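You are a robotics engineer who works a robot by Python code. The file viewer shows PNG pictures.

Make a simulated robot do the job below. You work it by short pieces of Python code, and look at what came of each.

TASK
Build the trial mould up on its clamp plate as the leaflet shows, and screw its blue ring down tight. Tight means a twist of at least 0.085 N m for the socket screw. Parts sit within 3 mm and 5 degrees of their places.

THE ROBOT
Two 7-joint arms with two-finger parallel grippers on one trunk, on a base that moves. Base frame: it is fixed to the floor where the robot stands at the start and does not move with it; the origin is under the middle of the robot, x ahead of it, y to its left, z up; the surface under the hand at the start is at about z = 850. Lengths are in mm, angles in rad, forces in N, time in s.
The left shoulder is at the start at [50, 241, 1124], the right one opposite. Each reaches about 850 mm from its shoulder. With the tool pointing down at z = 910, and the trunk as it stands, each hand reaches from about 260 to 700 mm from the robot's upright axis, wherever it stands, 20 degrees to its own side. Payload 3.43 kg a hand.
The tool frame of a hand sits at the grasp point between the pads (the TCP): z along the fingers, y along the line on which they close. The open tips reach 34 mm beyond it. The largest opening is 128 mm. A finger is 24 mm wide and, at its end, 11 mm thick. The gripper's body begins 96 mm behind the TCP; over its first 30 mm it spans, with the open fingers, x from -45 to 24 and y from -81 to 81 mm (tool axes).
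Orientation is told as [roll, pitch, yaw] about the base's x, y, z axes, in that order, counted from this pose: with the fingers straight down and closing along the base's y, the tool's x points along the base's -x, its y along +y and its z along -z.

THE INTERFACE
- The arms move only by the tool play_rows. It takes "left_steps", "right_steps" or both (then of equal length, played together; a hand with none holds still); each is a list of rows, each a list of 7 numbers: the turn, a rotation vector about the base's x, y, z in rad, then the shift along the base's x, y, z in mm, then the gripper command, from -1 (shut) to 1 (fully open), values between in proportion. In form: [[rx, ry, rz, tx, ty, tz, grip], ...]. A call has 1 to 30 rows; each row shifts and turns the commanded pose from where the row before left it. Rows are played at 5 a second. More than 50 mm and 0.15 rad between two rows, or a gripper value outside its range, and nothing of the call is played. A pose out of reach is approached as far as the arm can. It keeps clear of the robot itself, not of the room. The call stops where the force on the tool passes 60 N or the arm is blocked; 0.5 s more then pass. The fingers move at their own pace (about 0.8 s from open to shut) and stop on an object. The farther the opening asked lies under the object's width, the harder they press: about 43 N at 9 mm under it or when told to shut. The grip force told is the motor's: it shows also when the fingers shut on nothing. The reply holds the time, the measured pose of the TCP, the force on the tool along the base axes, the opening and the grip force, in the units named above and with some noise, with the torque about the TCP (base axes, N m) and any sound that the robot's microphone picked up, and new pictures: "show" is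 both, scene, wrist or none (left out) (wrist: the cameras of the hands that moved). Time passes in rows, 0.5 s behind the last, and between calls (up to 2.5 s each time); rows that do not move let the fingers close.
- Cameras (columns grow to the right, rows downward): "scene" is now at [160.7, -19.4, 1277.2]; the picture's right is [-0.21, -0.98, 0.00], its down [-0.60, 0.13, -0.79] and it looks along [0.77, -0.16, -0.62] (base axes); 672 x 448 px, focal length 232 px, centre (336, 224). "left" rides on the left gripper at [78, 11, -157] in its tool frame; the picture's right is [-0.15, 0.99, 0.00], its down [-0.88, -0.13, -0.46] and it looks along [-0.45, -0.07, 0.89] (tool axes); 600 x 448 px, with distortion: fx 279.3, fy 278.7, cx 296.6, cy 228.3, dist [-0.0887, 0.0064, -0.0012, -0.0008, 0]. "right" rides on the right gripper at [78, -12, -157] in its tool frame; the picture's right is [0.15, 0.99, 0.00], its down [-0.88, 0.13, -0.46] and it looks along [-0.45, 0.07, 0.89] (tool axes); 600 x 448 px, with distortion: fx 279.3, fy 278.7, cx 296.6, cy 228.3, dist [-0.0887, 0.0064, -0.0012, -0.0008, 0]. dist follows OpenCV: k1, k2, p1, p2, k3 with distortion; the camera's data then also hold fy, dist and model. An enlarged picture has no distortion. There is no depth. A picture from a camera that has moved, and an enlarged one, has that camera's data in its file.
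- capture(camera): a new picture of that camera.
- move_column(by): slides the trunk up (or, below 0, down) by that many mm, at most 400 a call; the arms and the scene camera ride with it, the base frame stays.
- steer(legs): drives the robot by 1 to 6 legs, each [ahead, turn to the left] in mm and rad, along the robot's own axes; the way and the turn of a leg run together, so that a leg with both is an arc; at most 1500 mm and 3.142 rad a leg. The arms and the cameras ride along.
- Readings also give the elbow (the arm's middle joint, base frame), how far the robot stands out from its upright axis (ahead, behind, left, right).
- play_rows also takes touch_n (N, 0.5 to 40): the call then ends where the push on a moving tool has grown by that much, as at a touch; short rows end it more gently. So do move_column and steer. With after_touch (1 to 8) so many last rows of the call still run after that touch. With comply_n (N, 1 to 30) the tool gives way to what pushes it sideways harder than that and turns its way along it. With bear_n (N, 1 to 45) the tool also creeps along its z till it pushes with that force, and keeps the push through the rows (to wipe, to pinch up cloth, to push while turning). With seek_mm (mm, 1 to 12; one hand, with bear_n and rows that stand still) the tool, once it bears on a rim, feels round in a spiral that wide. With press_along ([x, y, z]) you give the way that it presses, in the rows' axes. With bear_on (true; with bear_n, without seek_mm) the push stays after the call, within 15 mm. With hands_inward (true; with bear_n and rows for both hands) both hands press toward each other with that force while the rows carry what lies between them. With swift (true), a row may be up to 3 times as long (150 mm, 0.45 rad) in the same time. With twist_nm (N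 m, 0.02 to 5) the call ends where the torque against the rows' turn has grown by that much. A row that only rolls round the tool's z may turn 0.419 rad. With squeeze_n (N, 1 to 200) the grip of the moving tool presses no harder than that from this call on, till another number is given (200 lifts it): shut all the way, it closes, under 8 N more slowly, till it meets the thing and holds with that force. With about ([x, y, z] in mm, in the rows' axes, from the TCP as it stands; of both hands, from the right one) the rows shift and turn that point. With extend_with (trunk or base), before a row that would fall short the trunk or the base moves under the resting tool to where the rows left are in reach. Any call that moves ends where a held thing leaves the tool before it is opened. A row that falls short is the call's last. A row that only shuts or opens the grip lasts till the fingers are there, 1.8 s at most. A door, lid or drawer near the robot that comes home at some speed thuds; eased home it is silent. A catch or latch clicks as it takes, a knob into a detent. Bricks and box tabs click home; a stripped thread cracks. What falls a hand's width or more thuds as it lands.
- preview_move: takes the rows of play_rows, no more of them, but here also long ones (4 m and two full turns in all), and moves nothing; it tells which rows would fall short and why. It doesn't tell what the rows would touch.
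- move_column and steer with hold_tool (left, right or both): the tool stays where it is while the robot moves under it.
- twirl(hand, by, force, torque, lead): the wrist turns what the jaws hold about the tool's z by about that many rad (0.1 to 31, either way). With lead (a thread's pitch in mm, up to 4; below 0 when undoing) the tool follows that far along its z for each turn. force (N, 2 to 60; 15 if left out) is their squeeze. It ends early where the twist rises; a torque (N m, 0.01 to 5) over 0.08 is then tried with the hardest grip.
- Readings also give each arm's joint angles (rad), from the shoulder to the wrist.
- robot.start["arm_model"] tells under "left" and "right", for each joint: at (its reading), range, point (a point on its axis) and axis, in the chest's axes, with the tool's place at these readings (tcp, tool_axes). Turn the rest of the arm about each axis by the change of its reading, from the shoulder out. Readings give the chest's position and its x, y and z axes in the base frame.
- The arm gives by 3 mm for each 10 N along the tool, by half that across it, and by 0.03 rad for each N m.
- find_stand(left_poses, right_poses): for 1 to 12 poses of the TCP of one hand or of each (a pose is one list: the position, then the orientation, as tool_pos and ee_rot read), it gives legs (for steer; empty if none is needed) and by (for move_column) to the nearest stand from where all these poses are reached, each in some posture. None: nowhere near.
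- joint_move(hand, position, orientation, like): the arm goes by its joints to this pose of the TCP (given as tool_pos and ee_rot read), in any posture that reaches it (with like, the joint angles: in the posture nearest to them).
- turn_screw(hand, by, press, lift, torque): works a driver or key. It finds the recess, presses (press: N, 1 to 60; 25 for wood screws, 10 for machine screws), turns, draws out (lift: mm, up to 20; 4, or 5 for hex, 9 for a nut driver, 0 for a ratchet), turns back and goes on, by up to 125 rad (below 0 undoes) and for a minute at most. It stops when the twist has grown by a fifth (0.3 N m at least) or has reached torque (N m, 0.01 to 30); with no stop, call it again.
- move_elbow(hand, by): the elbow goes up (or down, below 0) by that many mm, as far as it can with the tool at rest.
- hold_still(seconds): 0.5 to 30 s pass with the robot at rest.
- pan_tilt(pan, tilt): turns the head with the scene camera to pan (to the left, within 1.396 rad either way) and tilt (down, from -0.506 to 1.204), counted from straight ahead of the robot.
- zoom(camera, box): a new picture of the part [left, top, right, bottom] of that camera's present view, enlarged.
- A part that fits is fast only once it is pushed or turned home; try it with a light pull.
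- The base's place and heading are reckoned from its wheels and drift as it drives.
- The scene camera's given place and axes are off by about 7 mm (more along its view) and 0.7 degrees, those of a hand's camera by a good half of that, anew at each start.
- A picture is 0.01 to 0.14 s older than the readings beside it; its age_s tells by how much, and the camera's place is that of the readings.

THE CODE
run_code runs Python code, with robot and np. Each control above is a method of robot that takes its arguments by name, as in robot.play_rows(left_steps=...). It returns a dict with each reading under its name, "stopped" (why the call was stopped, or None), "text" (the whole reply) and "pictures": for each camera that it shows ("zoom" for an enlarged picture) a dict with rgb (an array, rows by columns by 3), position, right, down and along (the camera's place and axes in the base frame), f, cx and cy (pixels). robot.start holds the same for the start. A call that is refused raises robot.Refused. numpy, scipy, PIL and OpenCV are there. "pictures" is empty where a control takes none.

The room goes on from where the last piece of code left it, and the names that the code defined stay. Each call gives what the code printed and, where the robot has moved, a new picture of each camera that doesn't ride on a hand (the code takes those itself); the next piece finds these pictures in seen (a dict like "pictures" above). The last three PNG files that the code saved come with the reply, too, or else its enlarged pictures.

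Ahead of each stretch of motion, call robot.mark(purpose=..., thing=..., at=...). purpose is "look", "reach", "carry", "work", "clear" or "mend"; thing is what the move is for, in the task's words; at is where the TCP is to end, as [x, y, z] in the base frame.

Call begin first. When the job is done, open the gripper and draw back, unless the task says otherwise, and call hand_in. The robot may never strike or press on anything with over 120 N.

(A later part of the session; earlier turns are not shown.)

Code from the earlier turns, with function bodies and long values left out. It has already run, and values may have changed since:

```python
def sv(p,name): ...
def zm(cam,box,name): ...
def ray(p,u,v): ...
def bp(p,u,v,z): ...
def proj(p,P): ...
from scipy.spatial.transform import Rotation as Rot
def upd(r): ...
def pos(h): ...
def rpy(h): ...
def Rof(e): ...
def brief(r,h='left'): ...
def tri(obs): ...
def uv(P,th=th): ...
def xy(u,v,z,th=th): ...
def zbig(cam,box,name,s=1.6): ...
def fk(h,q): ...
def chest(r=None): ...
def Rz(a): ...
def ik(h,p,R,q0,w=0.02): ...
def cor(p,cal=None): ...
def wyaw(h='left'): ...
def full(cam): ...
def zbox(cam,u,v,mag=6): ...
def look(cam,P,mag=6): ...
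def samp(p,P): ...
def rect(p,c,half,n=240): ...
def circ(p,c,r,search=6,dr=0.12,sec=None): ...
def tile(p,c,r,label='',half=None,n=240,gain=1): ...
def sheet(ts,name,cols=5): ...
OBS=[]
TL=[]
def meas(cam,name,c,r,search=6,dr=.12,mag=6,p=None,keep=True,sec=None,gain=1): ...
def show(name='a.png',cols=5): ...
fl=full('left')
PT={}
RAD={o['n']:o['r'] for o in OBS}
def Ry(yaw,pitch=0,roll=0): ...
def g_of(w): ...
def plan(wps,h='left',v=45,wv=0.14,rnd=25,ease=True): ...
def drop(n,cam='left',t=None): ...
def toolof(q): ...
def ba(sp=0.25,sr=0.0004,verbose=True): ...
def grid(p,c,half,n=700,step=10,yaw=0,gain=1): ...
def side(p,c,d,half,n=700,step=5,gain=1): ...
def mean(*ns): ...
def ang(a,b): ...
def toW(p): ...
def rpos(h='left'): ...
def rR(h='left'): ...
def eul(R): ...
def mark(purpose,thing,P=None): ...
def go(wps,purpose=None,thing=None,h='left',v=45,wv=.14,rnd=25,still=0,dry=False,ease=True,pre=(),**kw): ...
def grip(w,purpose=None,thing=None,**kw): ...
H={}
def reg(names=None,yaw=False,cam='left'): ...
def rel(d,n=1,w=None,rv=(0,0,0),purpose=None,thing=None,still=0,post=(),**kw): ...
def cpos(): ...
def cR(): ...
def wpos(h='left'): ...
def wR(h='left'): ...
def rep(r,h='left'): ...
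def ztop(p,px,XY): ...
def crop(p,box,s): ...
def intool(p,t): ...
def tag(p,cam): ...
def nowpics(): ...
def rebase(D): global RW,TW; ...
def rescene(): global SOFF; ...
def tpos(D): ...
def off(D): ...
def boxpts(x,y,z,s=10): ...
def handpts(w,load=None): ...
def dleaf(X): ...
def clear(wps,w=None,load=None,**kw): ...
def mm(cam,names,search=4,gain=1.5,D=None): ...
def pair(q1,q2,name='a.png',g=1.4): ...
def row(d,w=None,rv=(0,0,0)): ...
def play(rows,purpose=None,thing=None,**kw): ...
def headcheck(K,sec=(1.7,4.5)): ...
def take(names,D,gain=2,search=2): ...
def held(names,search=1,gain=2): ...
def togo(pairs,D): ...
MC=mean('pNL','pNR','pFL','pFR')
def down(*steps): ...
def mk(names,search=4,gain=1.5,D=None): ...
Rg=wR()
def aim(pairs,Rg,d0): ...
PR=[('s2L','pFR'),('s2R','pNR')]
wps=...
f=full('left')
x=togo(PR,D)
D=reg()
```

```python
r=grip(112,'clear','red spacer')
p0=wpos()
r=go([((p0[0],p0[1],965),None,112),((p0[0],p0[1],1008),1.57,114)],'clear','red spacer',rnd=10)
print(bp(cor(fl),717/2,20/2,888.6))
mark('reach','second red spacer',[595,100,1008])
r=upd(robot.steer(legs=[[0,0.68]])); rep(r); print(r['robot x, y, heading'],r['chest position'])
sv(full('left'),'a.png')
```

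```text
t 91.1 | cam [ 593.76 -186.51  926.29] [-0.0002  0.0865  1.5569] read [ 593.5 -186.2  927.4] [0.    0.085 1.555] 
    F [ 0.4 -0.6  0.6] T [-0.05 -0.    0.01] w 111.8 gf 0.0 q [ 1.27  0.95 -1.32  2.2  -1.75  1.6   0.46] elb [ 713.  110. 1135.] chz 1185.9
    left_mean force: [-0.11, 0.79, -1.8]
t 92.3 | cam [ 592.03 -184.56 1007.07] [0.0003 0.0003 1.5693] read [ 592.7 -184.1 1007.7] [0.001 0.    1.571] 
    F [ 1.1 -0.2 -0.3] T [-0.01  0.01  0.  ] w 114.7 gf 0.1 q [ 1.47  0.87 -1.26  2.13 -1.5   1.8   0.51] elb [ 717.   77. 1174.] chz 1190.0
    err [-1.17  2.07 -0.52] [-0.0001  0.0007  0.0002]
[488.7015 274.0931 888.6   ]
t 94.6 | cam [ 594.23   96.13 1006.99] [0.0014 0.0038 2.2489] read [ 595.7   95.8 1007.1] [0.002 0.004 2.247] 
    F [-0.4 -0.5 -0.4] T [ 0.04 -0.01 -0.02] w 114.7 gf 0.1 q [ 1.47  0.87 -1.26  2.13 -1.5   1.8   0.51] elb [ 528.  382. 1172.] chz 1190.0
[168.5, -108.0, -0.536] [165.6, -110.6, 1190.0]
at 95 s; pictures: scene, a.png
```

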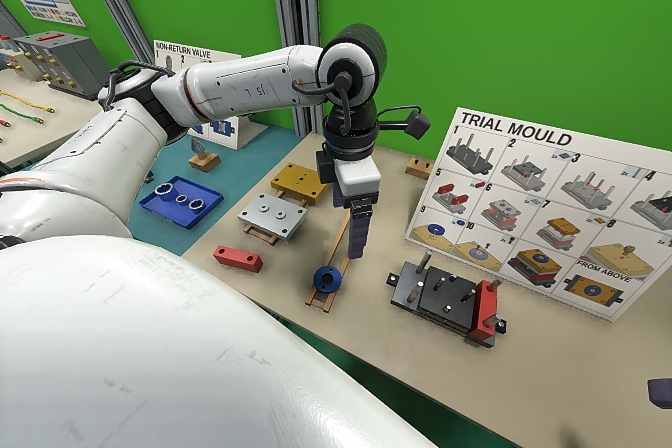

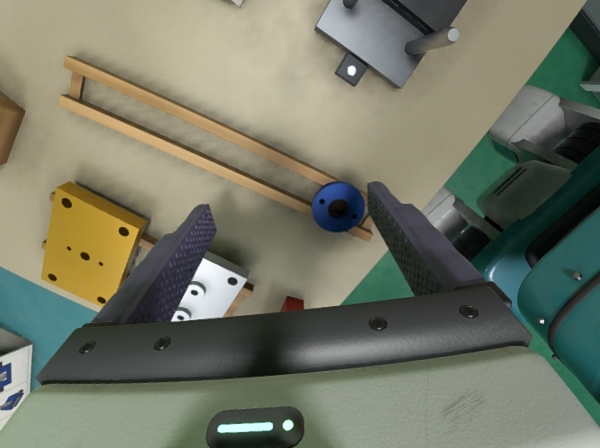

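```python
SOFF=np.zeros(3)
mm('scene',['pNL','pNR','pFL','pFR','riC','coNR','coFR','coNL','caNR','caFR'],7,gain=1.2)
mm('left',['pNL','riC','coNR','caNR','caFR','caC','caFL'],7,gain=1.2)
Ds=reg(cam='scene',yaw=True); Dl=reg(yaw=True)
s=full('scene')
for n,px in (('s1R',(251,258)),('s1L',(223,250))): RAD[n]=6.55; PT[n]=meas('scene',n,bp(s,*px,888.6),6.5,4,.05,keep=False)
show('a.png',7)
```

```text
scene pNL [558.96 -62.08 947.25] r 4.08 in 1.00
scene pNR [ 558.56 -186.    947.23] r 4.01 in 0.96
scene pFL [629.   -62.23 947.26] r 4.02 in 0.90
scene pFR [ 628.59 -186.17  947.25] r 4.04 in 0.92
scene riC [526.68 106.8  873.33] r 12.23 in 0.93
scene coNR [587.68 255.06 881.35] r 6.51 in 0.89
scene coFR [657.77 254.27 881.34] r 6.44 in 0.97
scene coNL [589.17 379.28 881.36] r 6.48 in 0.92
scene caNR [727.87 253.47 885.57] r 6.20 in 0.79
scene caFR [792.5  244.76 885.56] r 5.99 in 0.38
left pNL [558.01 -63.34 947.25] r 4.03 in 1.00
left riC [525.5  105.75 873.33] r 12.27 in 0.96
left coNR [586.58 253.99 881.35] r 6.63 in 1.00
left caNR [726.76 252.28 885.57] r 6.32 in 1.00
left caFR [796.74 251.42 885.56] r 6.31 in 1.00
left caC [762.42 313.81 885.57] r 6.20 in 1.00
left caFL [798.1  375.41 885.58] r 6.27 in 1.00
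reg [ 0.5608 -2.5765  0.3856 -0.0044] res [ 0.2  0.1  0.1  0.2  0.2  0.4  0.5  0.6  0.3 16.5]
reg [ 1.8231 -1.3918  0.1443 -0.0047] res [0.7 0.8 0.6 0.  0.4 0.3 0.6]
scene s1R [487.91 276.16 888.6 ] r 6.51 in 0.97
scene s1L [474.56 344.96 888.6 ] r 6.49 in 0.99
at 95 s; pictures: a.png
```

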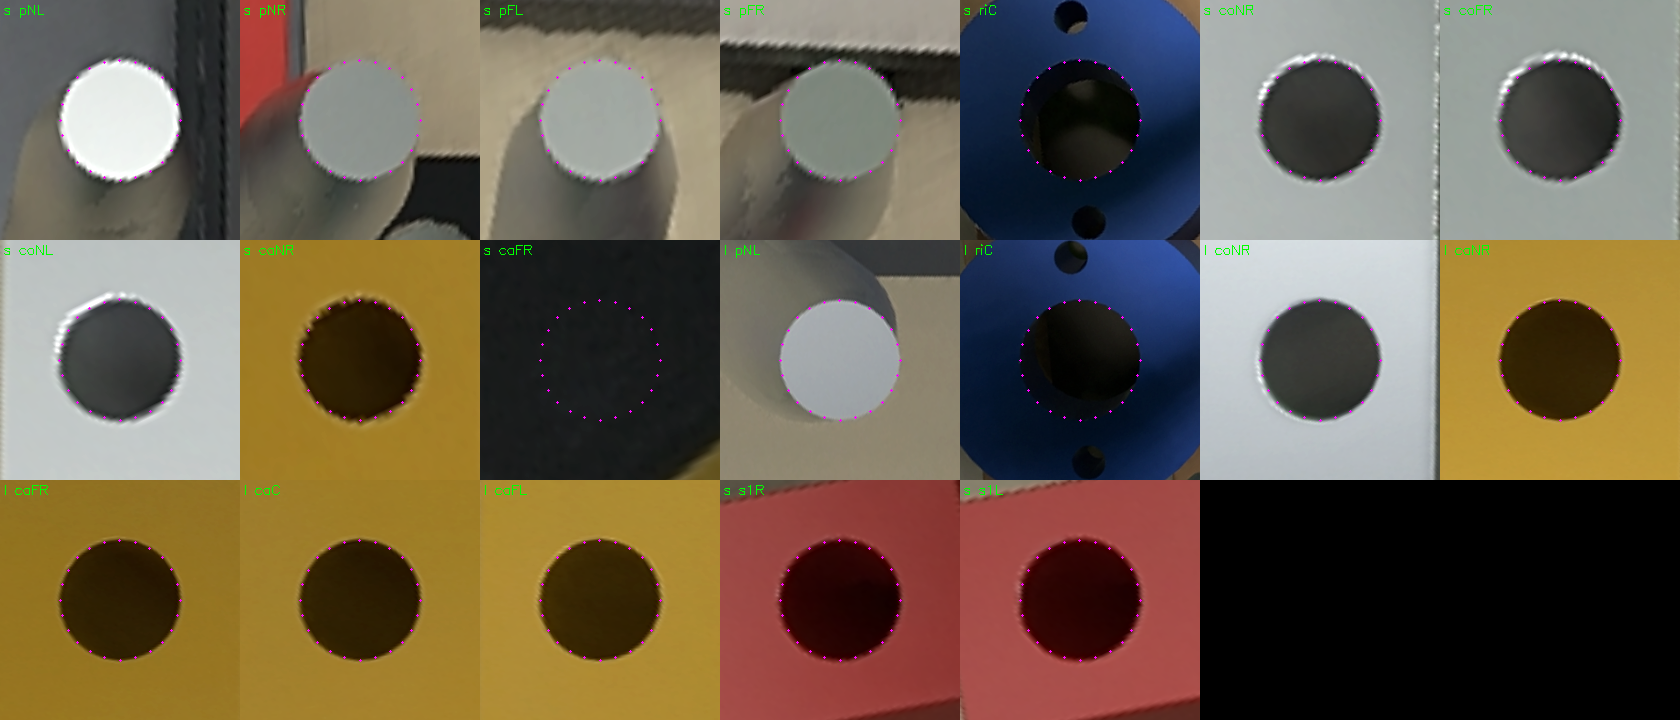

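```python
drop('caFR','scene'); rebase(0.5*Dl+0.5*Ds); rescene()
for n in ('s1R','s1L'): PT[n]=meas('scene',n,PT[n],6.5,4,.05,keep=False)
S1c=mean('s1R','s1L'); y1=ang('s1R','s1L')-np.pi/2; print(S1c,y1); TL.clear()
wps=[((S1c[0]+10,S1c[1]-15,965),np.pi+y1-.1,118),((S1c[0],S1c[1],930),np.pi+y1,118)]
go(wps,dry=True)
r=go(wps,'reach','second red spacer')
D=mk(['s1R','s1L']); print(tpos(D),cR().T@(S1c-tpos(D)))
show('b.png'); sv(full('left'),'a.png')
```

```text
reg [-0.5632 -0.6302  0.1669  0.0002] res [0.2 0.1 0.1 0.2 0.2 0.1 0.1 0.2 0. ]
SOFF [-0.5251 -0.6307  0.1669]
scene s1R [489.41 274.15 888.6 ] r 6.48 in 0.96
scene s1L [476.39 343.03 888.6 ] r 6.49 in 0.97
[482.9007 308.5927 888.6   ] 0.18680190755375659
9 rows: every row is in reach
t 97.0 | cam [482.75 310.29 929.74] [ 0.0017 -0.0007 -2.9502] read [482.7 311.9 929.1] [ 0.002 -0.003 -2.952] 
    F [-0.1  0.1  0. ] T [-0.01 -0.02  0.03] w 118.0 gf 0.0 q [ 1.24  1.9  -1.4   2.48 -1.62  1.4   0.94] elb [ 251.  497. 1218.] chz 1189.5
    err [-0.16  2.73 -0.68] [-0.0021  0.0015  0.0039]
left s1R [489.89 273.44 888.6 ] r 6.53 in 0.99
left s1L [476.79 342.28 888.6 ] r 6.55 in 0.89
reg [-0.3959  0.7337  0.0977 -0.0001] res [0.3 0.2]
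[482.3543 311.0214 929.8334] [ 0.1034  2.4198 41.2374]
at 97 s; pictures: scene, b.png, a.png
```

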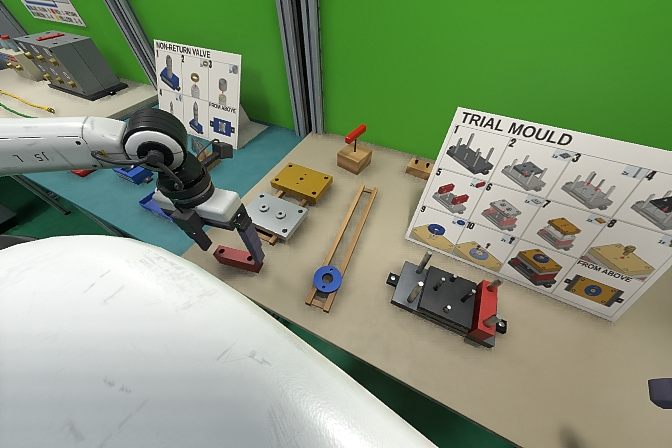

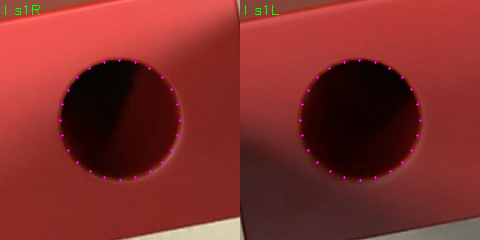

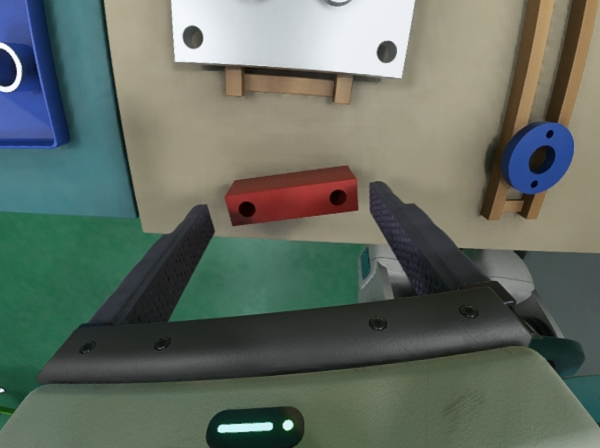

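```python
mm('left',['coNR','coNL','riC'],3); TL.clear()
T=np.r_[S1c[:2],904]+off(D)
r=go([(T,np.pi+y1,116)],'reach','second red spacer',v=14)
D=mk(['s1R','s1L']); h=cR().T@(S1c-tpos(D)); print(tpos(D),h)
assert np.abs(h[:2]).max()<3
r=grip(0,'reach','second red spacer')
take(['s1R','s1L'],D,search=3); Rg=wR()
PR=[('s1L','pFL'),('s1R','pNL')]; x=aim(PR,Rg,-1.75); p0=wpos()
zs=947.3+39.5+H['s1R'][2]+5.5
wps=[((p0[0]+3,p0[1]+2,950),Rg,0),((560,200,1010),Rz(-.7)@Rg,0),((x[0],x[1],zs+16),Rz(x[2])@Rg,0),((x[0],x[1],zs),Rz(x[2])@Rg,0)]
clear(wps,100,((-16,16),(-50,50),(15,56))); go(wps,dry=True); show('b.png')
```

```text
left coNR [589.62 251.76 881.35] r 6.83 in 0.86
left coNL [591.36 376.01 881.36] r 6.73 in 0.79
left riC [527.87 103.28 873.33] r 12.29 in 1.00
t 98.0 | cam [484.56 306.37 904.07] [ 0.0015 -0.0011 -2.9536] read [483.7 307.3 904.6] [ 0.001 -0.002 -2.955] 
    F [-0.6  0.4 -0.7] T [ 0.02 -0.01 -0.02] w 118.0 gf 0.0 q [ 1.19  1.87 -1.47  2.47 -1.71  1.32  0.96] elb [ 264.  499. 1218.] chz 1189.5
    err [ 0.71 -1.91  0.92] [-0.0015  0.0013  0.0007]
left s1R [489.86 272.07 888.6 ] r 6.55 in 0.96
left s1L [476.85 340.91 888.6 ] r 6.60 in 0.85
reg [-0.405   2.0949  0.0982 -0.    ] res [0.1 0.1]
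[484.1545 308.4699 904.1656] [-1.192  -0.3777 15.5663]
t 99.2 | cam [484.38 306.71 903.94] [ 0.0021 -0.0008 -2.9548] read [483.5 307.6 904.5] [ 0.001 -0.002 -2.957] 
    F [ 1.2 -0.8  0.2] T [ 0.24  0.02 -0.02] w 99.7 gf 43.1 q [ 1.19  1.87 -1.47  2.47 -1.71  1.32  0.96] elb [ 264.  499. 1218.] chz 1189.5
    left_mean force: [0.0, 0.13, 0.59]
left s1R [489.93 272.07 888.5 ] r 6.55 in 0.93
    [-0.96 35.03 15.51]
left s1L [476.87 340.91 888.5 ] r 6.74 in 0.85
    [ -1.01 -35.04  15.36]
aim [594.057  -65.7671  -1.7645] res [-0.02  0.    0.02 -0.  ]
leaflet [ 105.  412.  594.  -66. 1008.] wall 412.0
15 rows: every row is in reach
at 99 s; pictures: scene, b.png
```

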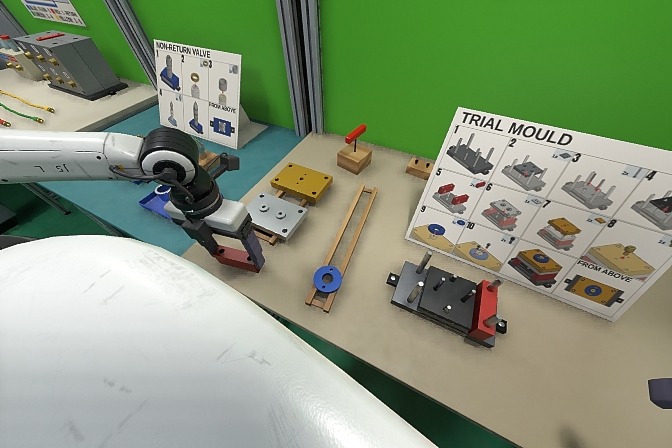

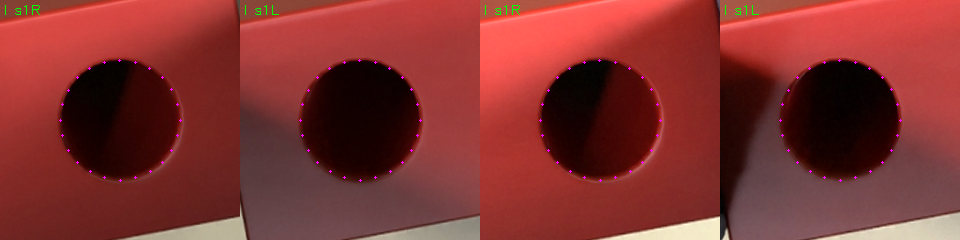

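```python
r=go(wps,'carry','second red spacer',v=40,rnd=20)
held(['s1R','s1L'],gain=1.3)
mm('left',['gN','gF','eL','eR','pNR','pFR'],3); D=reg(); x=togo(PR,D); print(Rot.from_matrix(wR()@Rg.T).as_matrix()[:,2])
show('b.png',8); sv(full('left'),'a.png')
```

```text
t 102.9 | cam [ 593.21  -66.89 1007.01] [-0.0006  0.0064  1.5583] read [ 593.9  -67.3 1007.6] [0.002 0.003 1.557] 
    F [-0.4 -1.4 -7.2] T [-0.01 -0.04  0.01] w 99.7 gf 43.4 q [ 1.59  0.35 -1.41  1.82 -1.52  1.72  0.04] elb [ 591.  229. 1195.] chz 1189.0
    err [-0.41 -1.38 -0.42] [-0.0061 -0.0008 -0.0055]
left s1R [558.35 -65.67 991.47] r 6.47 in 0.72
    in hand [-0.88 34.89 15.51] moved [ 0.08 -0.14  0.  ]
left s1L [628.11 -66.51 991.66] r 6.56 in 0.97
    in hand [ -0.92 -34.88  15.36] moved [0.1  0.16 0.  ]
left gN [ 559.11 -126.91  906.19] r 3.08 in 1.00
left gF [ 627.31 -127.33  906.2 ] r 3.09 in 1.00
left eL [ 593.1  -101.38  933.84] r 2.88 in 1.00
left eR [ 593.18 -153.46  933.84] r 2.87 in 1.00
left pNR [ 557.72 -189.11  947.23] r 4.04 in 1.00
left pFR [ 627.94 -189.5   947.25] r 4.04 in 1.00
reg [ 0.3323  0.3911 -0.4874 -0.0001] res [0.9 0.7 1.6 0.3 0.4 0.3]
to go [0.4889 0.9368 0.0051] res [-0.17  0.    0.17 -0.  ] z [np.float64(991.2), np.float64(991.0)]
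[-0.0008  0.0061  1.    ]
at 103 s; pictures: scene, b.png, a.png
```

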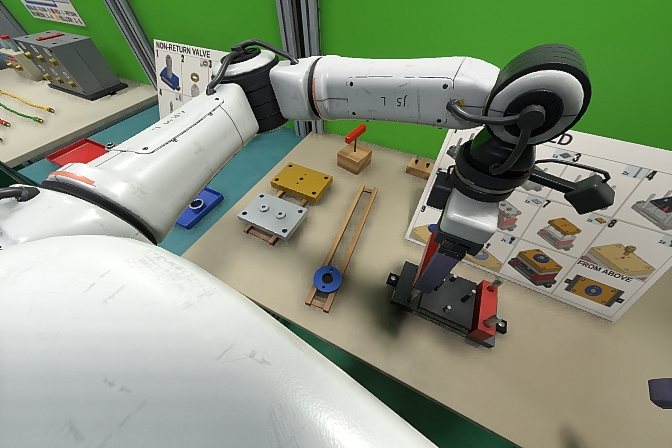

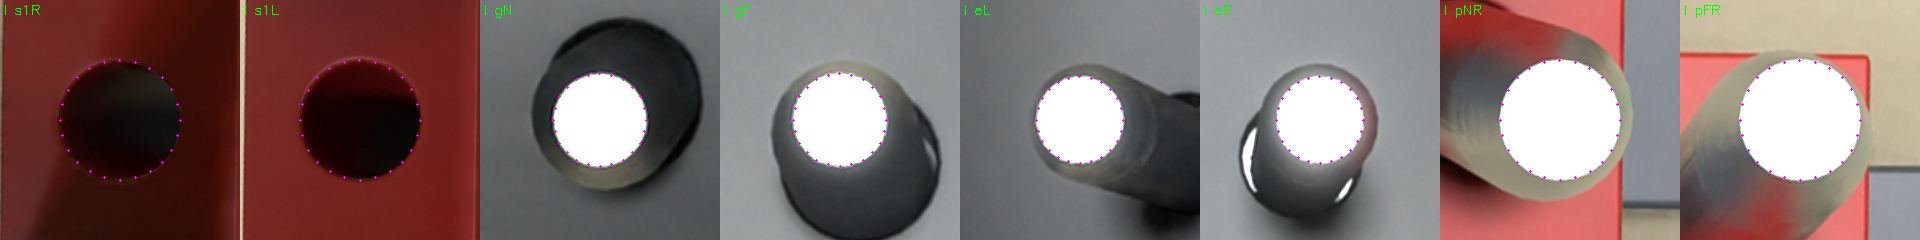

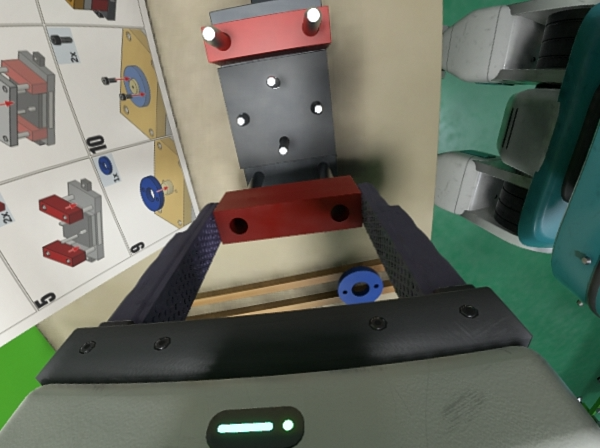

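```python
r=play([row([x[0],x[1],-1.5],rv=(0.004,0,x[2]))]+down(2.5,2.5,2.5,2.5,*[5]*13,2.5,1.8,1.2,1.2,1.2,1.2,1.2),'carry','second red spacer',touch_n=8)
mm('left',['pNL','pFL','gN','gF','eL','eR'],3); D=reg(); print(tpos(D),'top',(tpos(D)+cR()@H['s1L'])[2])
show('b.png',6); pair(look('left',mean('pNL','pFL')-[0,20,40],2.2),look('scene',MC-[0,0,55],4))
```

```text
t 108.7 | cam [594.01 -65.87 923.45] [ 0.0027 -0.0011  1.5649] read [594.  -65.3 925.5] [ 0.002 -0.003  1.567] 
    F [-0.3  0.4 -4.3] T [-0.02 -0.04  0.02] w 99.7 gf 42.9 q [ 1.45  0.36 -1.53  1.83 -1.68  1.6   0.04] elb [ 590.  235. 1152.] chz 1189.0
    stopped in row 25 (left hand): the force on the tool changed by as much as was asked; the commanded pose now lies on the row's line, as far along as the tool got
left pNL [559.3  -64.71 947.25] r 3.98 in 0.94
left pFL [629.18 -65.39 947.26] r 4.00 in 0.93
left gN [ 559.68 -126.7   906.19] r 3.05 in 1.00
left gF [ 627.63 -127.29  906.2 ] r 3.04 in 1.00
left eL [ 593.66 -101.34  933.84] r 2.83 in 1.00
left eR [ 593.6  -153.24  933.84] r 2.84 in 1.00
reg [-0.2201  0.1869  0.2012  0.0009] res [0.6 0.5 0.9 1.  2.9 0.2]
[593.7862 -65.6821 923.6544] top 908.1969098378142
at 109 s; pictures: scene, b.png, a.png
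```

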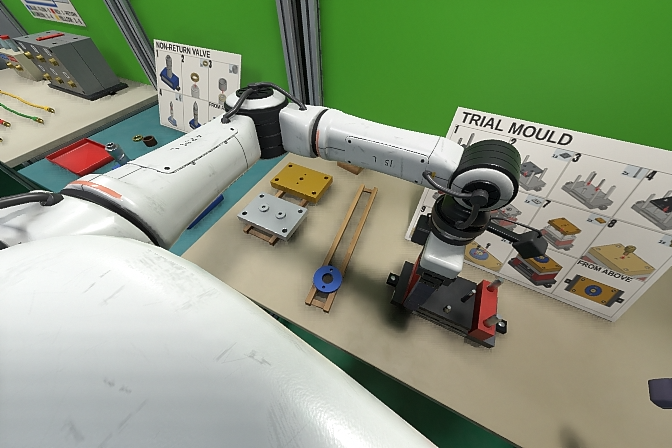

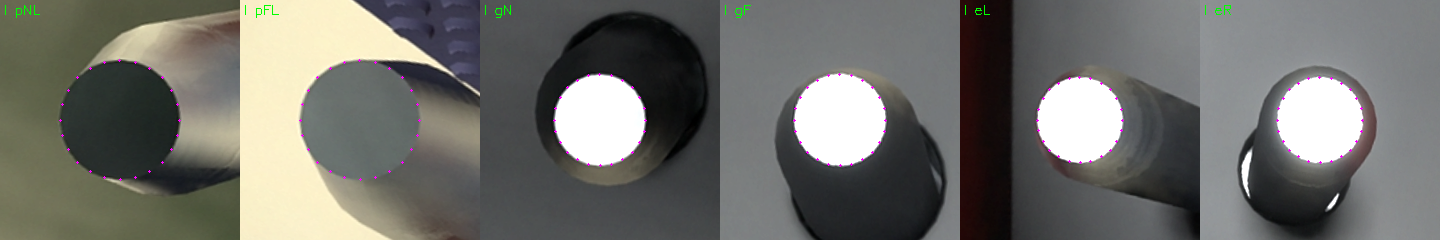

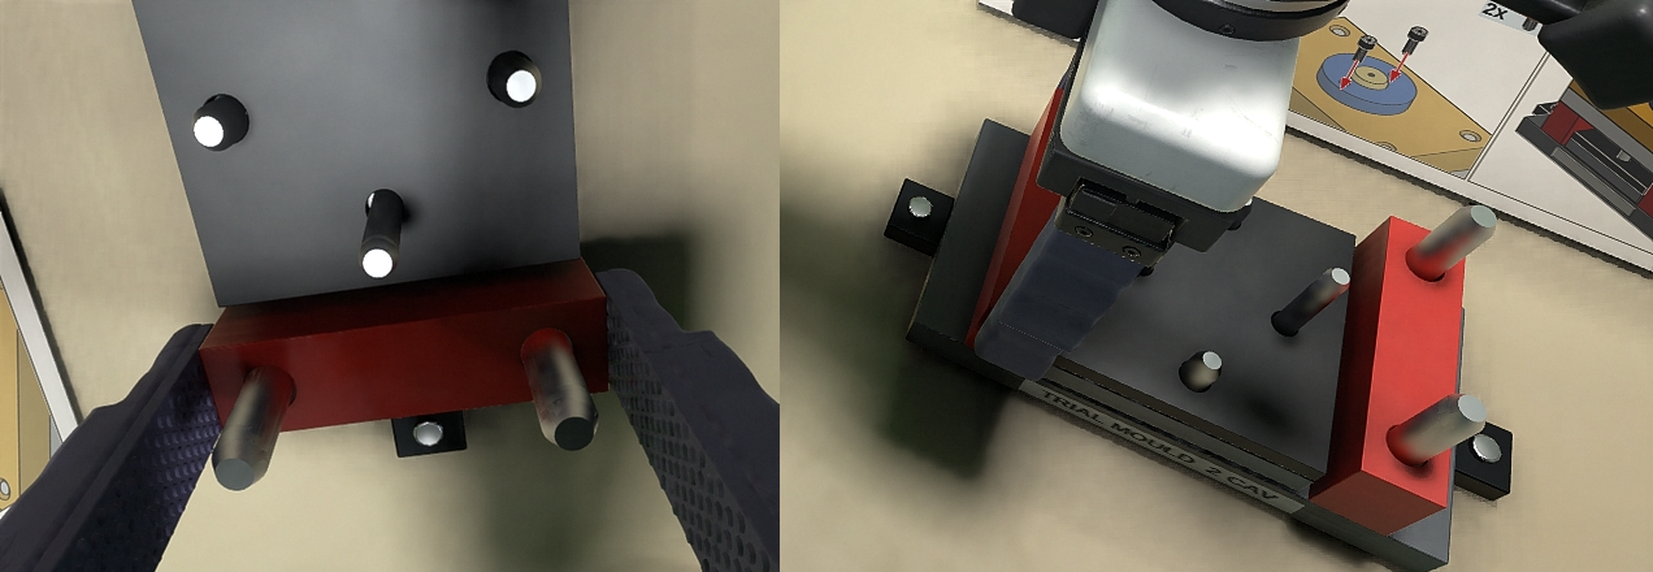

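```python
r=grip(114,'clear','second red spacer')
CO=mean('coNR','coFR','coNL','coFL'); yc=(ang('coNR','coNL')+ang('coFR','coFL'))/2; print(CO,yc)
p0=wpos()
wps=[((p0[0],p0[1],1005),None,114),((CO[0],CO[1]-60,985),yc,118),((CO[0],CO[1],955),yc,118),((CO[0],CO[1],930),yc,118)]
go(wps,dry=True)
r=go(wps,'reach','silver core plate',rnd=18)
for n in ['coNR','coFR','coNL','coFL']: RAD[n]=6.55
mm('left',['coNR','coFR','coNL','coFL'],4,gain=1); D=reg(); print(tpos(D),cR().T@(CO-tpos(D)))
mm('scene',['pNL','pNR','pFL','pFR','eL','eR'],2); Ds=reg(['pNL','pNR','pFL','pFR'],cam='scene')
show('b.png'); sv(full('left'),'a.png')
```

```text
t 109.4 | cam [594.12 -65.93 923.61] [ 0.0025 -0.0005  1.5652] read [594.1 -65.5 925.6] [ 0.002 -0.003  1.567] 
    F [0.7 0.7 0.6] T [0.   0.02 0.01] w 114.0 gf 0.1 q [ 1.45  0.36 -1.53  1.83 -1.68  1.6   0.04] elb [ 590.  235. 1152.] chz 1189.1
    left_mean force: [-0.07, 0.42, -1.64]
[625.141  314.0989 881.3506] 1.5548287981802469
12 rows: every row is in reach
t 112.4 | cam [623.37 312.77 928.11] [-0.0063 -0.0005  1.5548] read [624.6 312.9 929.4] [-0.005  0.001  1.554] 
    F [-1.2 -1.1 -0.2] T [ 0.02 -0.05  0.01] w 117.0 gf 0.0 q [ 1.31  1.48 -1.37  2.   -1.62  1.52 -0.91] elb [ 374.  485. 1179.] chz 1189.1
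    err [-0.96 -1.24 -1.05] [-0.0004 -0.0056 -0.0006]
left coNR [588.64 251.55 881.35] r 6.54 in 0.92
left coFR [658.56 250.43 881.34] r 6.54 in 0.94
left coNL [590.62 374.97 881.36] r 6.71 in 0.97
left coFL [660.33 373.96 881.35] r 6.69 in 0.99
reg [ 0.4992  0.9342  1.0789 -0.0004] res [0.2 0.5 0.3 0.2]
[623.8709 313.7092 929.1911] [-0.387  -0.9627 47.8477]
scene pNL [558.98 -64.48 947.25] r 4.07 in 1.00
scene pNR [ 558.04 -188.48  947.23] r 4.02 in 0.97
scene pFL [629.08 -64.97 947.26] r 4.03 in 0.96
scene pFR [ 628.12 -188.98  947.25] r 4.06 in 0.90
scene eL [ 593.44 -100.95  933.84] r 2.87 in 1.00
scene eR [ 593.42 -152.97  933.84] r 2.89 in 0.97
reg [-0.0389 -0.0288  0.0852 -0.    ] res [0. 0. 0. 0.]
at 112 s; pictures: scene, b.png, a.png
```

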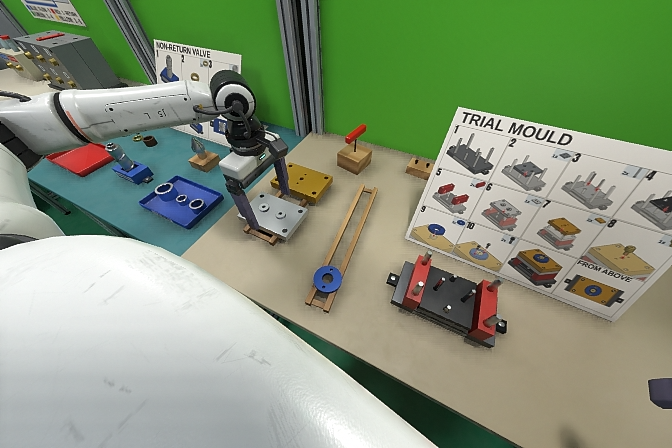

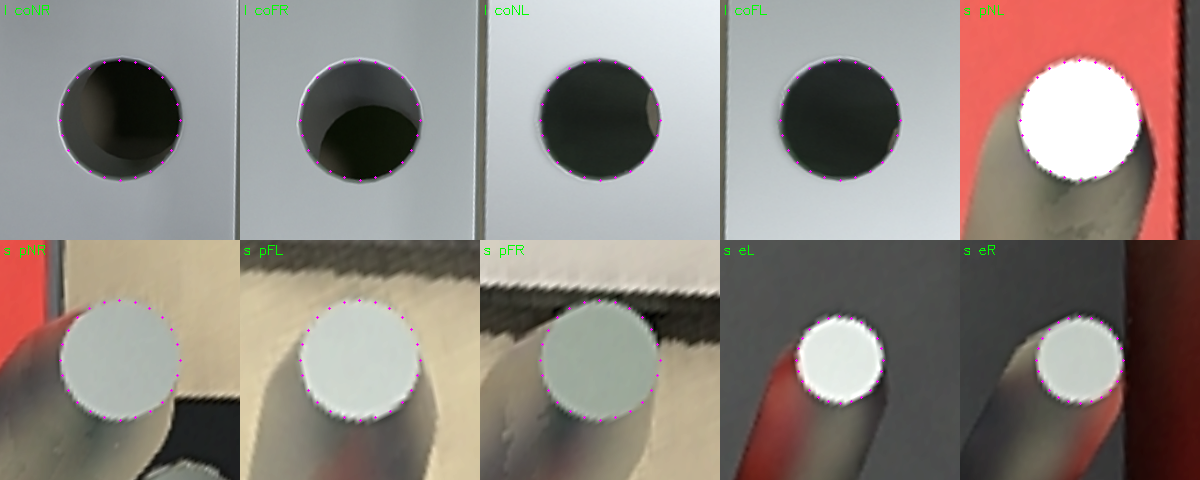

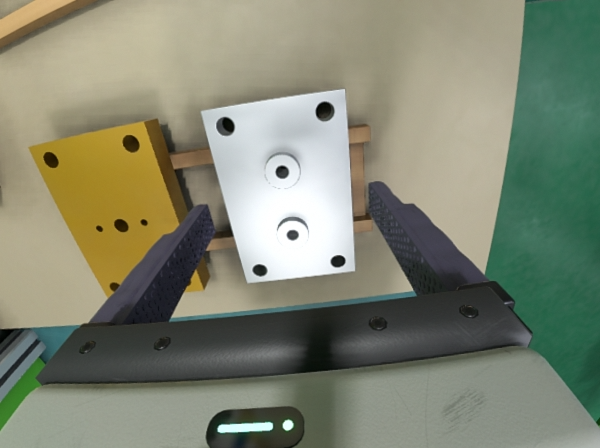

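```python
T=np.r_[CO[:2],899.3]+off(D)
r=go([(T,yc,116)],'reach','silver core plate',v=15)
CN=['coNR','coFR','coNL','coFL']
mm('left',CN,4,gain=1); D=reg(); h=cR().T@(CO-tpos(D)); print(tpos(D),h); TL.clear()
assert np.abs(h[:2]).max()<2.5
r=grip(0,'reach','silver core plate')
take(CN,D,gain=1,search=3); e=eul(wR()); Rg=Ry(e[2],e[1],0)
PR=[('coNR','pNR'),('coFR','pFR'),('coNL','pNL'),('coFL','pFL')]; x=aim(PR,Rg,0); p0=wpos()
zs=947.3+18+np.mean([H[n][2] for n in CN])+7
wps=[((p0[0],p0[1],960),Rg,0),((600,120,zs+18),Rz(x[2])@Rg,0),((x[0],x[1],zs+18),Rz(x[2])@Rg,0),((x[0],x[1],zs),Rz(x[2])@Rg,0)]
clear(wps,100,((-75,75),(-50,50),(15,36))); go(wps,dry=True); show('b.png')
```

```text
t 113.4 | cam [625.28 312.98 899.22] [0.0036 0.0031 1.5549] read [625.6 313.  898.5] [0.005 0.005 1.554] 
    F [ 0.6 -1.2  0.1] T [0.01 0.01 0.03] w 117.0 gf 0.0 q [ 1.25  1.46 -1.41  1.97 -1.66  1.45 -0.92] elb [ 380.  484. 1174.] chz 1189.1
    err [ 0.01 -0.28 -0.31] [-0.004   0.0044 -0.0006]
left coNR [588.03 251.04 881.35] r 6.59 in 0.89
left coFR [658.44 249.9  881.34] r 6.59 in 0.96
left coNL [590.04 375.31 881.36] r 6.71 in 0.97
left coFL [660.13 374.35 881.35] r 6.75 in 0.85
reg [ 1.0011  1.5549 -0.2504 -0.0005] res [0.2 0.6 0.3 0.6]
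[626.2779 314.5314 898.9707] [ 0.3961  1.0665 17.6254]
t 114.6 | cam [626.03 314.06 899.56] [ 0.002  -0.0011  1.5531] read [625.6 313.3 898.6] [0.002 0.001 1.553] 
    F [0.4 0.1 0.2] T [-0.01  0.01  0.05] w 99.8 gf 42.8 q [ 1.25  1.46 -1.4   1.97 -1.66  1.45 -0.92] elb [ 380.  484. 1174.] chz 1189.1
    left_mean force: [-0.04, -0.18, 0.12]
left coNR [589.7  251.81 881.6 ] r 6.59 in 0.90
    [62.9  35.18 17.96]
left coFR [660.05 250.58 881.59] r 6.58 in 0.97
    [ 62.89 -35.17  17.83]
left coNL [591.89 376.22 881.61] r 6.72 in 0.96
    [-61.52  35.2   18.09]
left coFL [662.08 374.96 881.6 ] r 6.72 in 0.83
    [-61.51 -35.    17.95]
aim [ 593.6286 -126.095     0.0098] res [-0.12 -0.15  0.16 -0.21 -0.06  0.22  0.02  0.14]
leaflet [  95.  412.  594. -126.  990.] wall 380.0
13 rows: every row is in reach
at 115 s; pictures: scene, b.png
```

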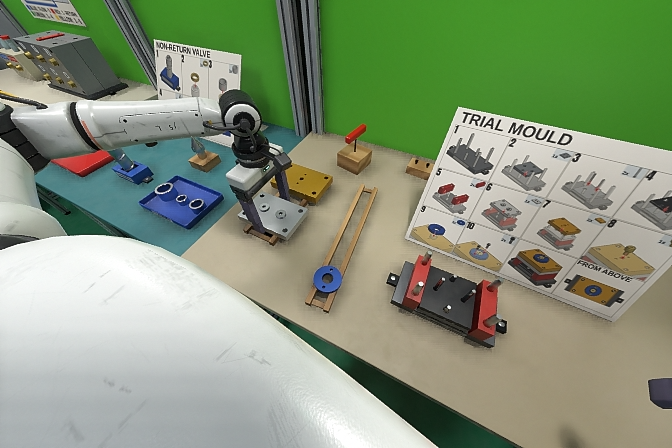

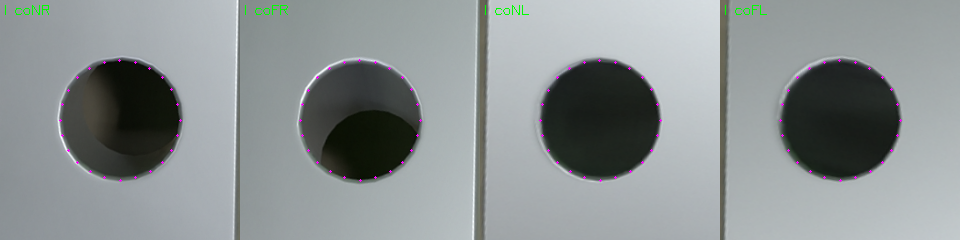

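```python
wps[-1]=((x[0],x[1],zs+3),Rz(x[2])@Rg,0)
r=go(wps,'carry','silver core plate',v=28,rnd=20)
held(CN,search=2,gain=1)
mm('left',['riC','riN','riF'],4); D=reg(); x=togo(PR,D)
for n in CN:
    e=tpos(D)+cR()@H[n]; c=meas('scene',n,e,RAD[n],2.5,.04,keep=False); print('   d',(c-e).round(2))
show('b.png',6); sv(full('left'),'a.png')
```

```text
t 119.4 | cam [ 593.64 -125.59  993.53] [ 0.0037 -0.0022  1.5656] read [ 593.7 -125.6  993.1] [ 0.004 -0.003  1.566] 
    F [ 0.4 -0.  -6.8] T [-0.01  0.04 -0.04] w 99.8 gf 42.5 q [ 1.57  0.16 -1.44  1.64 -1.56  1.7   0.06] elb [ 594.  171. 1191.] chz 1189.4
    err [ 0.06  0.51 -0.01] [0.0026 0.0038 0.003 ]
left coNR [ 558.26 -188.35  975.56] r 6.82 in 0.89
    in hand [62.98 34.99 17.96] moved [ 0.08 -0.19 -0.  ]
left coFR [ 628.26 -188.67  975.43] r 6.81 in 0.89
    in hand [ 62.94 -35.02  17.83] moved [0.06 0.16 0.  ]
left coNL [558.81 -63.84 975.71] r 6.59 in 0.68
    in hand [-61.53  35.08  18.08] moved [-0.01 -0.12 -0.  ]
left coFL [628.92 -64.31 975.58] r 6.61 in 0.92
    in hand [-61.42 -35.03  17.95] moved [ 0.09 -0.03 -0.  ]
left riC [527.16 100.42 873.33] r 11.68 in 0.38
left riN [509.95 106.02 873.32] r 3.20 in 0.47
left riF [549.36 109.49 873.34] r 3.30 in 0.35
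reg [-1.052  -1.8348 -0.5803  0.0002] res [14.5 11.6  1.6]
to go [ 1.0597  1.3427 -0.0027] res [ 0.06 -0.19 -0.02 -0.19 -0.02  0.27 -0.02  0.12] z [np.float64(975.0), np.float64(974.9), np.float64(975.1), np.float64(975.0)]
scene coNR [ 557.79 -187.94  974.98] r 6.61 in 0.99
   d [0.59 2.25 0.  ]
scene coFR [ 626.98 -193.23  974.85] r 6.68 in 0.44
   d [-0.23 -2.72  0.  ]
scene coNL [558.7  -63.93 975.13] r 6.58 in 0.67
   d [0.94 1.74 0.  ]
scene coFL [628.93 -64.28 975.  ] r 6.51 in 0.97
   d [1.06 1.86 0.  ]
at 119 s; pictures: scene, b.png, a.png
```

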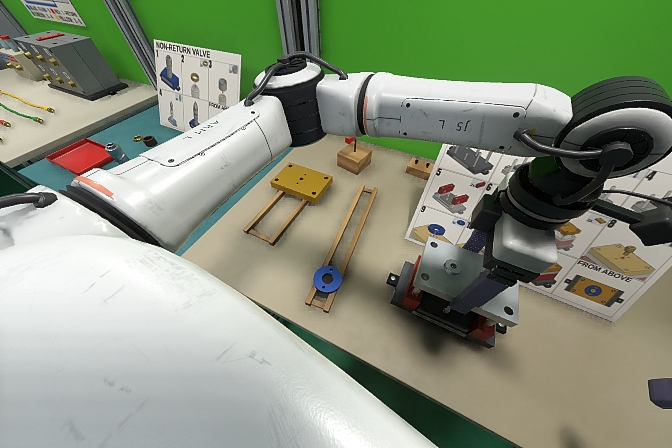

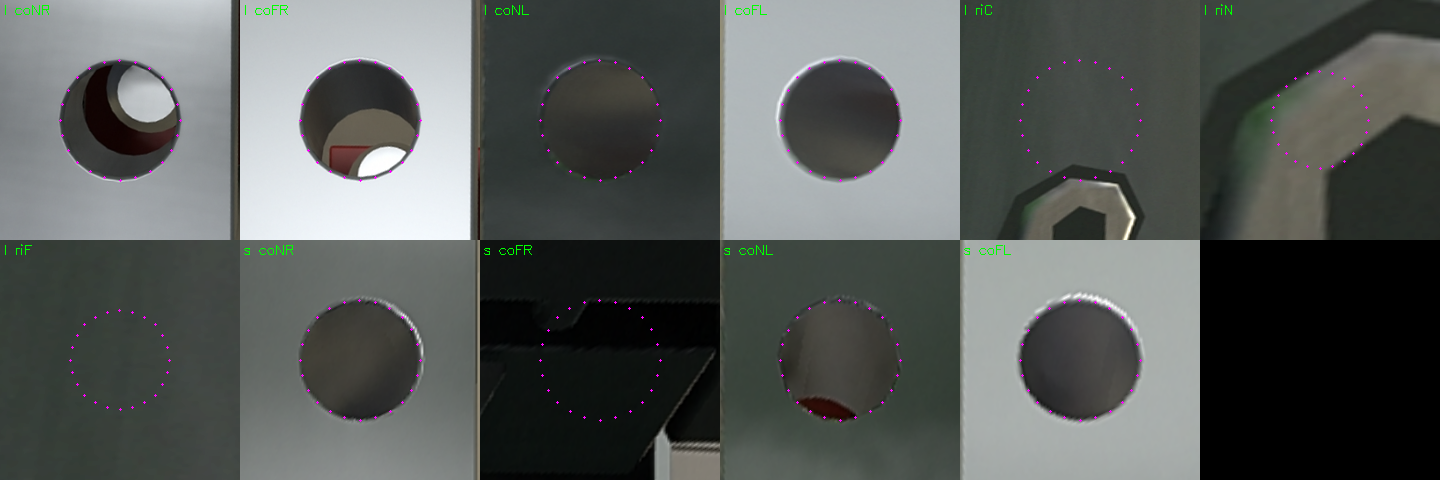

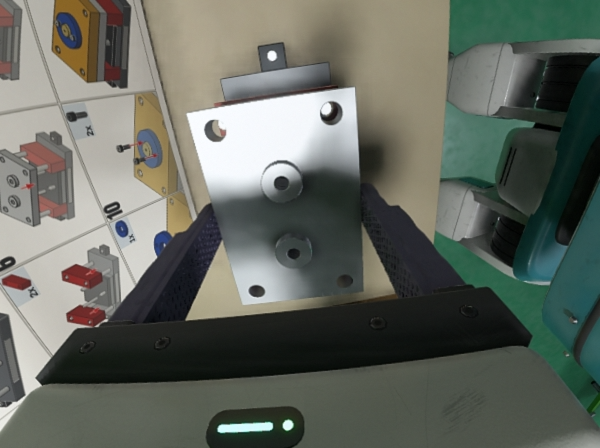

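```python
for n in ['riC','riN','riF']: drop(n)
meas('left','pNR',PT['pNR'],4,1.5,0,sec=(0.8,3.9)); meas('left','pFR',PT['pFR'],4,1.5,0,sec=(-0.6,1.4)); D=reg(); x=togo(PR,D); show('b.png')
assert np.abs(x[:2]-[0.2,-0.6]).max()<0.8
d=(x[:2]+[0.2,-0.6])/2
r=play([row([d[0],d[1],-4],rv=(-0.001,-0.002,-0.002))]+down(4,2.5,2.5,2.5,3,3,2,2,2,2,4,5,5,4,2,1.2,1.2,1.2,1.2,1.2),'carry','silver core plate',touch_n=8)
mm('left',['pNL','pFL','pNR','pFR'],3); D=reg(); print(tpos(D),'top',[(tpos(D)+cR()@H[n])[2].round(1) for n in CN])
show('b.png',6); pair(look('left',MC-[0,0,20],1.7),look('scene',MC-[0,0,45],4))
```

```text
left pNR [ 558.65 -189.21  947.23] r 4.00 in 1.00
left pFR [ 628.87 -189.61  947.25] r 4.00 in 1.00
reg [-0.6238  0.6286 -0.3354 -0.0002] res [0.3 0.3]
to go [ 0.6316 -1.1206 -0.0023] res [ 0.06 -0.19 -0.02 -0.19 -0.02  0.27 -0.02  0.12] z [np.float64(975.2), np.float64(975.1), np.float64(975.4), np.float64(975.2)]
t 124.0 | cam [ 594.16 -126.8   944.67] [ 0.0033 -0.0014  1.5637] read [ 594.5 -125.3  944.6] [ 0.002 -0.001  1.566] 
    F [-1.   0.7 -4.1] T [-0.12 -0.09 -0.05] w 99.8 gf 43.1 q [ 1.49  0.17 -1.51  1.65 -1.64  1.63  0.05] elb [ 592.  175. 1167.] chz 1189.3
    stopped in row 20 (left hand): the force on the tool changed by as much as was asked; the commanded pose now lies on the row's line, as far along as the tool got
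left pNL [559.49 -64.45 947.25] r 4.02 in 1.00
left pFL [630.05 -65.14 947.26] r 4.04 in 0.83
left pNR [ 558.61 -189.56  947.23] r 4.05 in 1.00
left pFR [ 628.97 -190.1   947.25] r 4.04 in 1.00
reg [-0.6077  1.0944 -1.0459  0.0002] res [0.7 0.2 0.9 0.8]
[ 593.552  -125.7016  943.6261] top [np.float64(925.7), np.float64(925.6), np.float64(925.7), np.float64(925.6)]
at 124 s; pictures: scene, b.png, a.png
```

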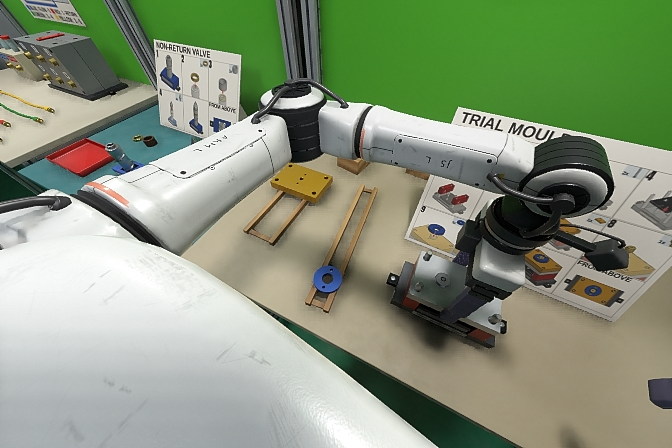

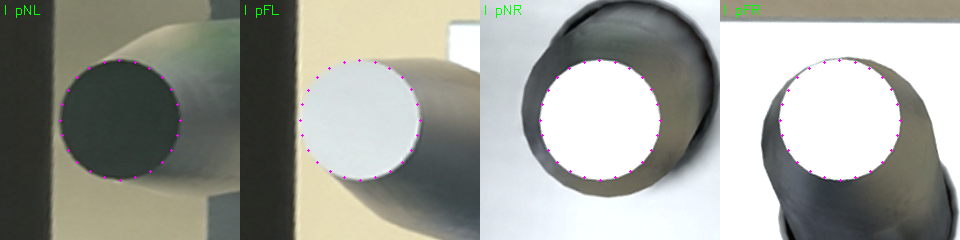

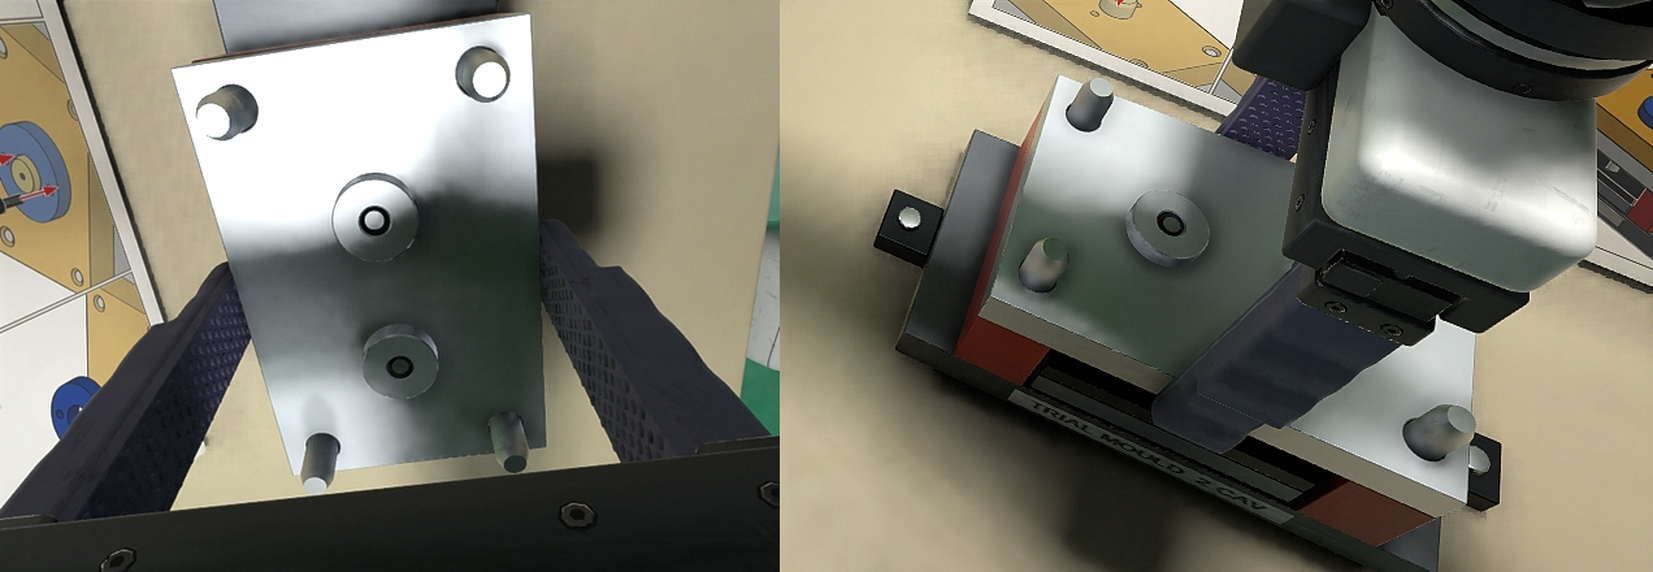

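```python
r=grip(116,'clear','silver core plate')
AN=['caNR','caFR','caNL','caFL']
CA=mean(*AN); ya=(ang('caNR','caNL')+ang('caFR','caFL'))/2; print(CA,ya)
p0=wpos()
wps=[((p0[0],p0[1],1008),None,116),((640,60,1005),ya,118),((CA[0],CA[1],965),ya,118),((CA[0],CA[1],932),ya,118)]
clear(wps); go(wps,dry=True)
r=go(wps,'reach','gold cavity plate',rnd=18)
for n in AN: RAD[n]=6.32
mm('left',AN,4,gain=1); D=reg(); print(tpos(D),cR().T@(CA-tpos(D)))
show('b.png'); sv(full('left'),'a.png')
```

```text
t 124.5 | cam [ 594.34 -127.    944.94] [ 0.0031 -0.001   1.5639] read [ 594.7 -125.4  944.8] [0.002 0.    1.563] 
    F [0.2 0.2 0.1] T [-0.01  0.01 -0.01] w 115.5 gf 0.0 q [ 1.49  0.17 -1.51  1.65 -1.64  1.63  0.05] elb [ 592.  173. 1165.] chz 1189.5
    left_mean force: [-0.06, 0.15, -1.76]
[765.3982 311.9575 885.5724] 1.5550080390916603
leaflet [  68.  403.  595. -126.  950.] wall 231.0
14 rows: every row is in reach
t 128.4 | cam [767.29 314.   930.23] [-0.0058 -0.0021  1.554 ] read [766.2 312.7 930.4] [-0.007 -0.001  1.553] 
    F [ 0.   1.  -0.6] T [-0.02  0.02  0.03] w 118.9 gf 0.0 q [ 1.41  1.07 -1.41  1.37 -1.65  1.57 -1.14] elb [ 486.  424. 1167.] chz 1189.1
    err [ 1.18  1.22 -1.66] [ 0.0014 -0.0064 -0.0017]
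left caNR [730.12 251.14 885.57] r 6.36 in 1.00
left caFR [800.15 250.05 885.56] r 6.34 in 1.00
left caNL [732.05 375.51 885.58] r 6.35 in 1.00
left caFL [802.16 374.34 885.58] r 6.34 in 1.00
reg [-0.7192 -0.7722 -0.0459  0.    ] res [0.5 0.5 0.2 0.1]
[766.5694 313.2228 930.1844] [ 1.3776  1.4077 44.6019]
at 128 s; pictures: scene, b.png, a.png
```

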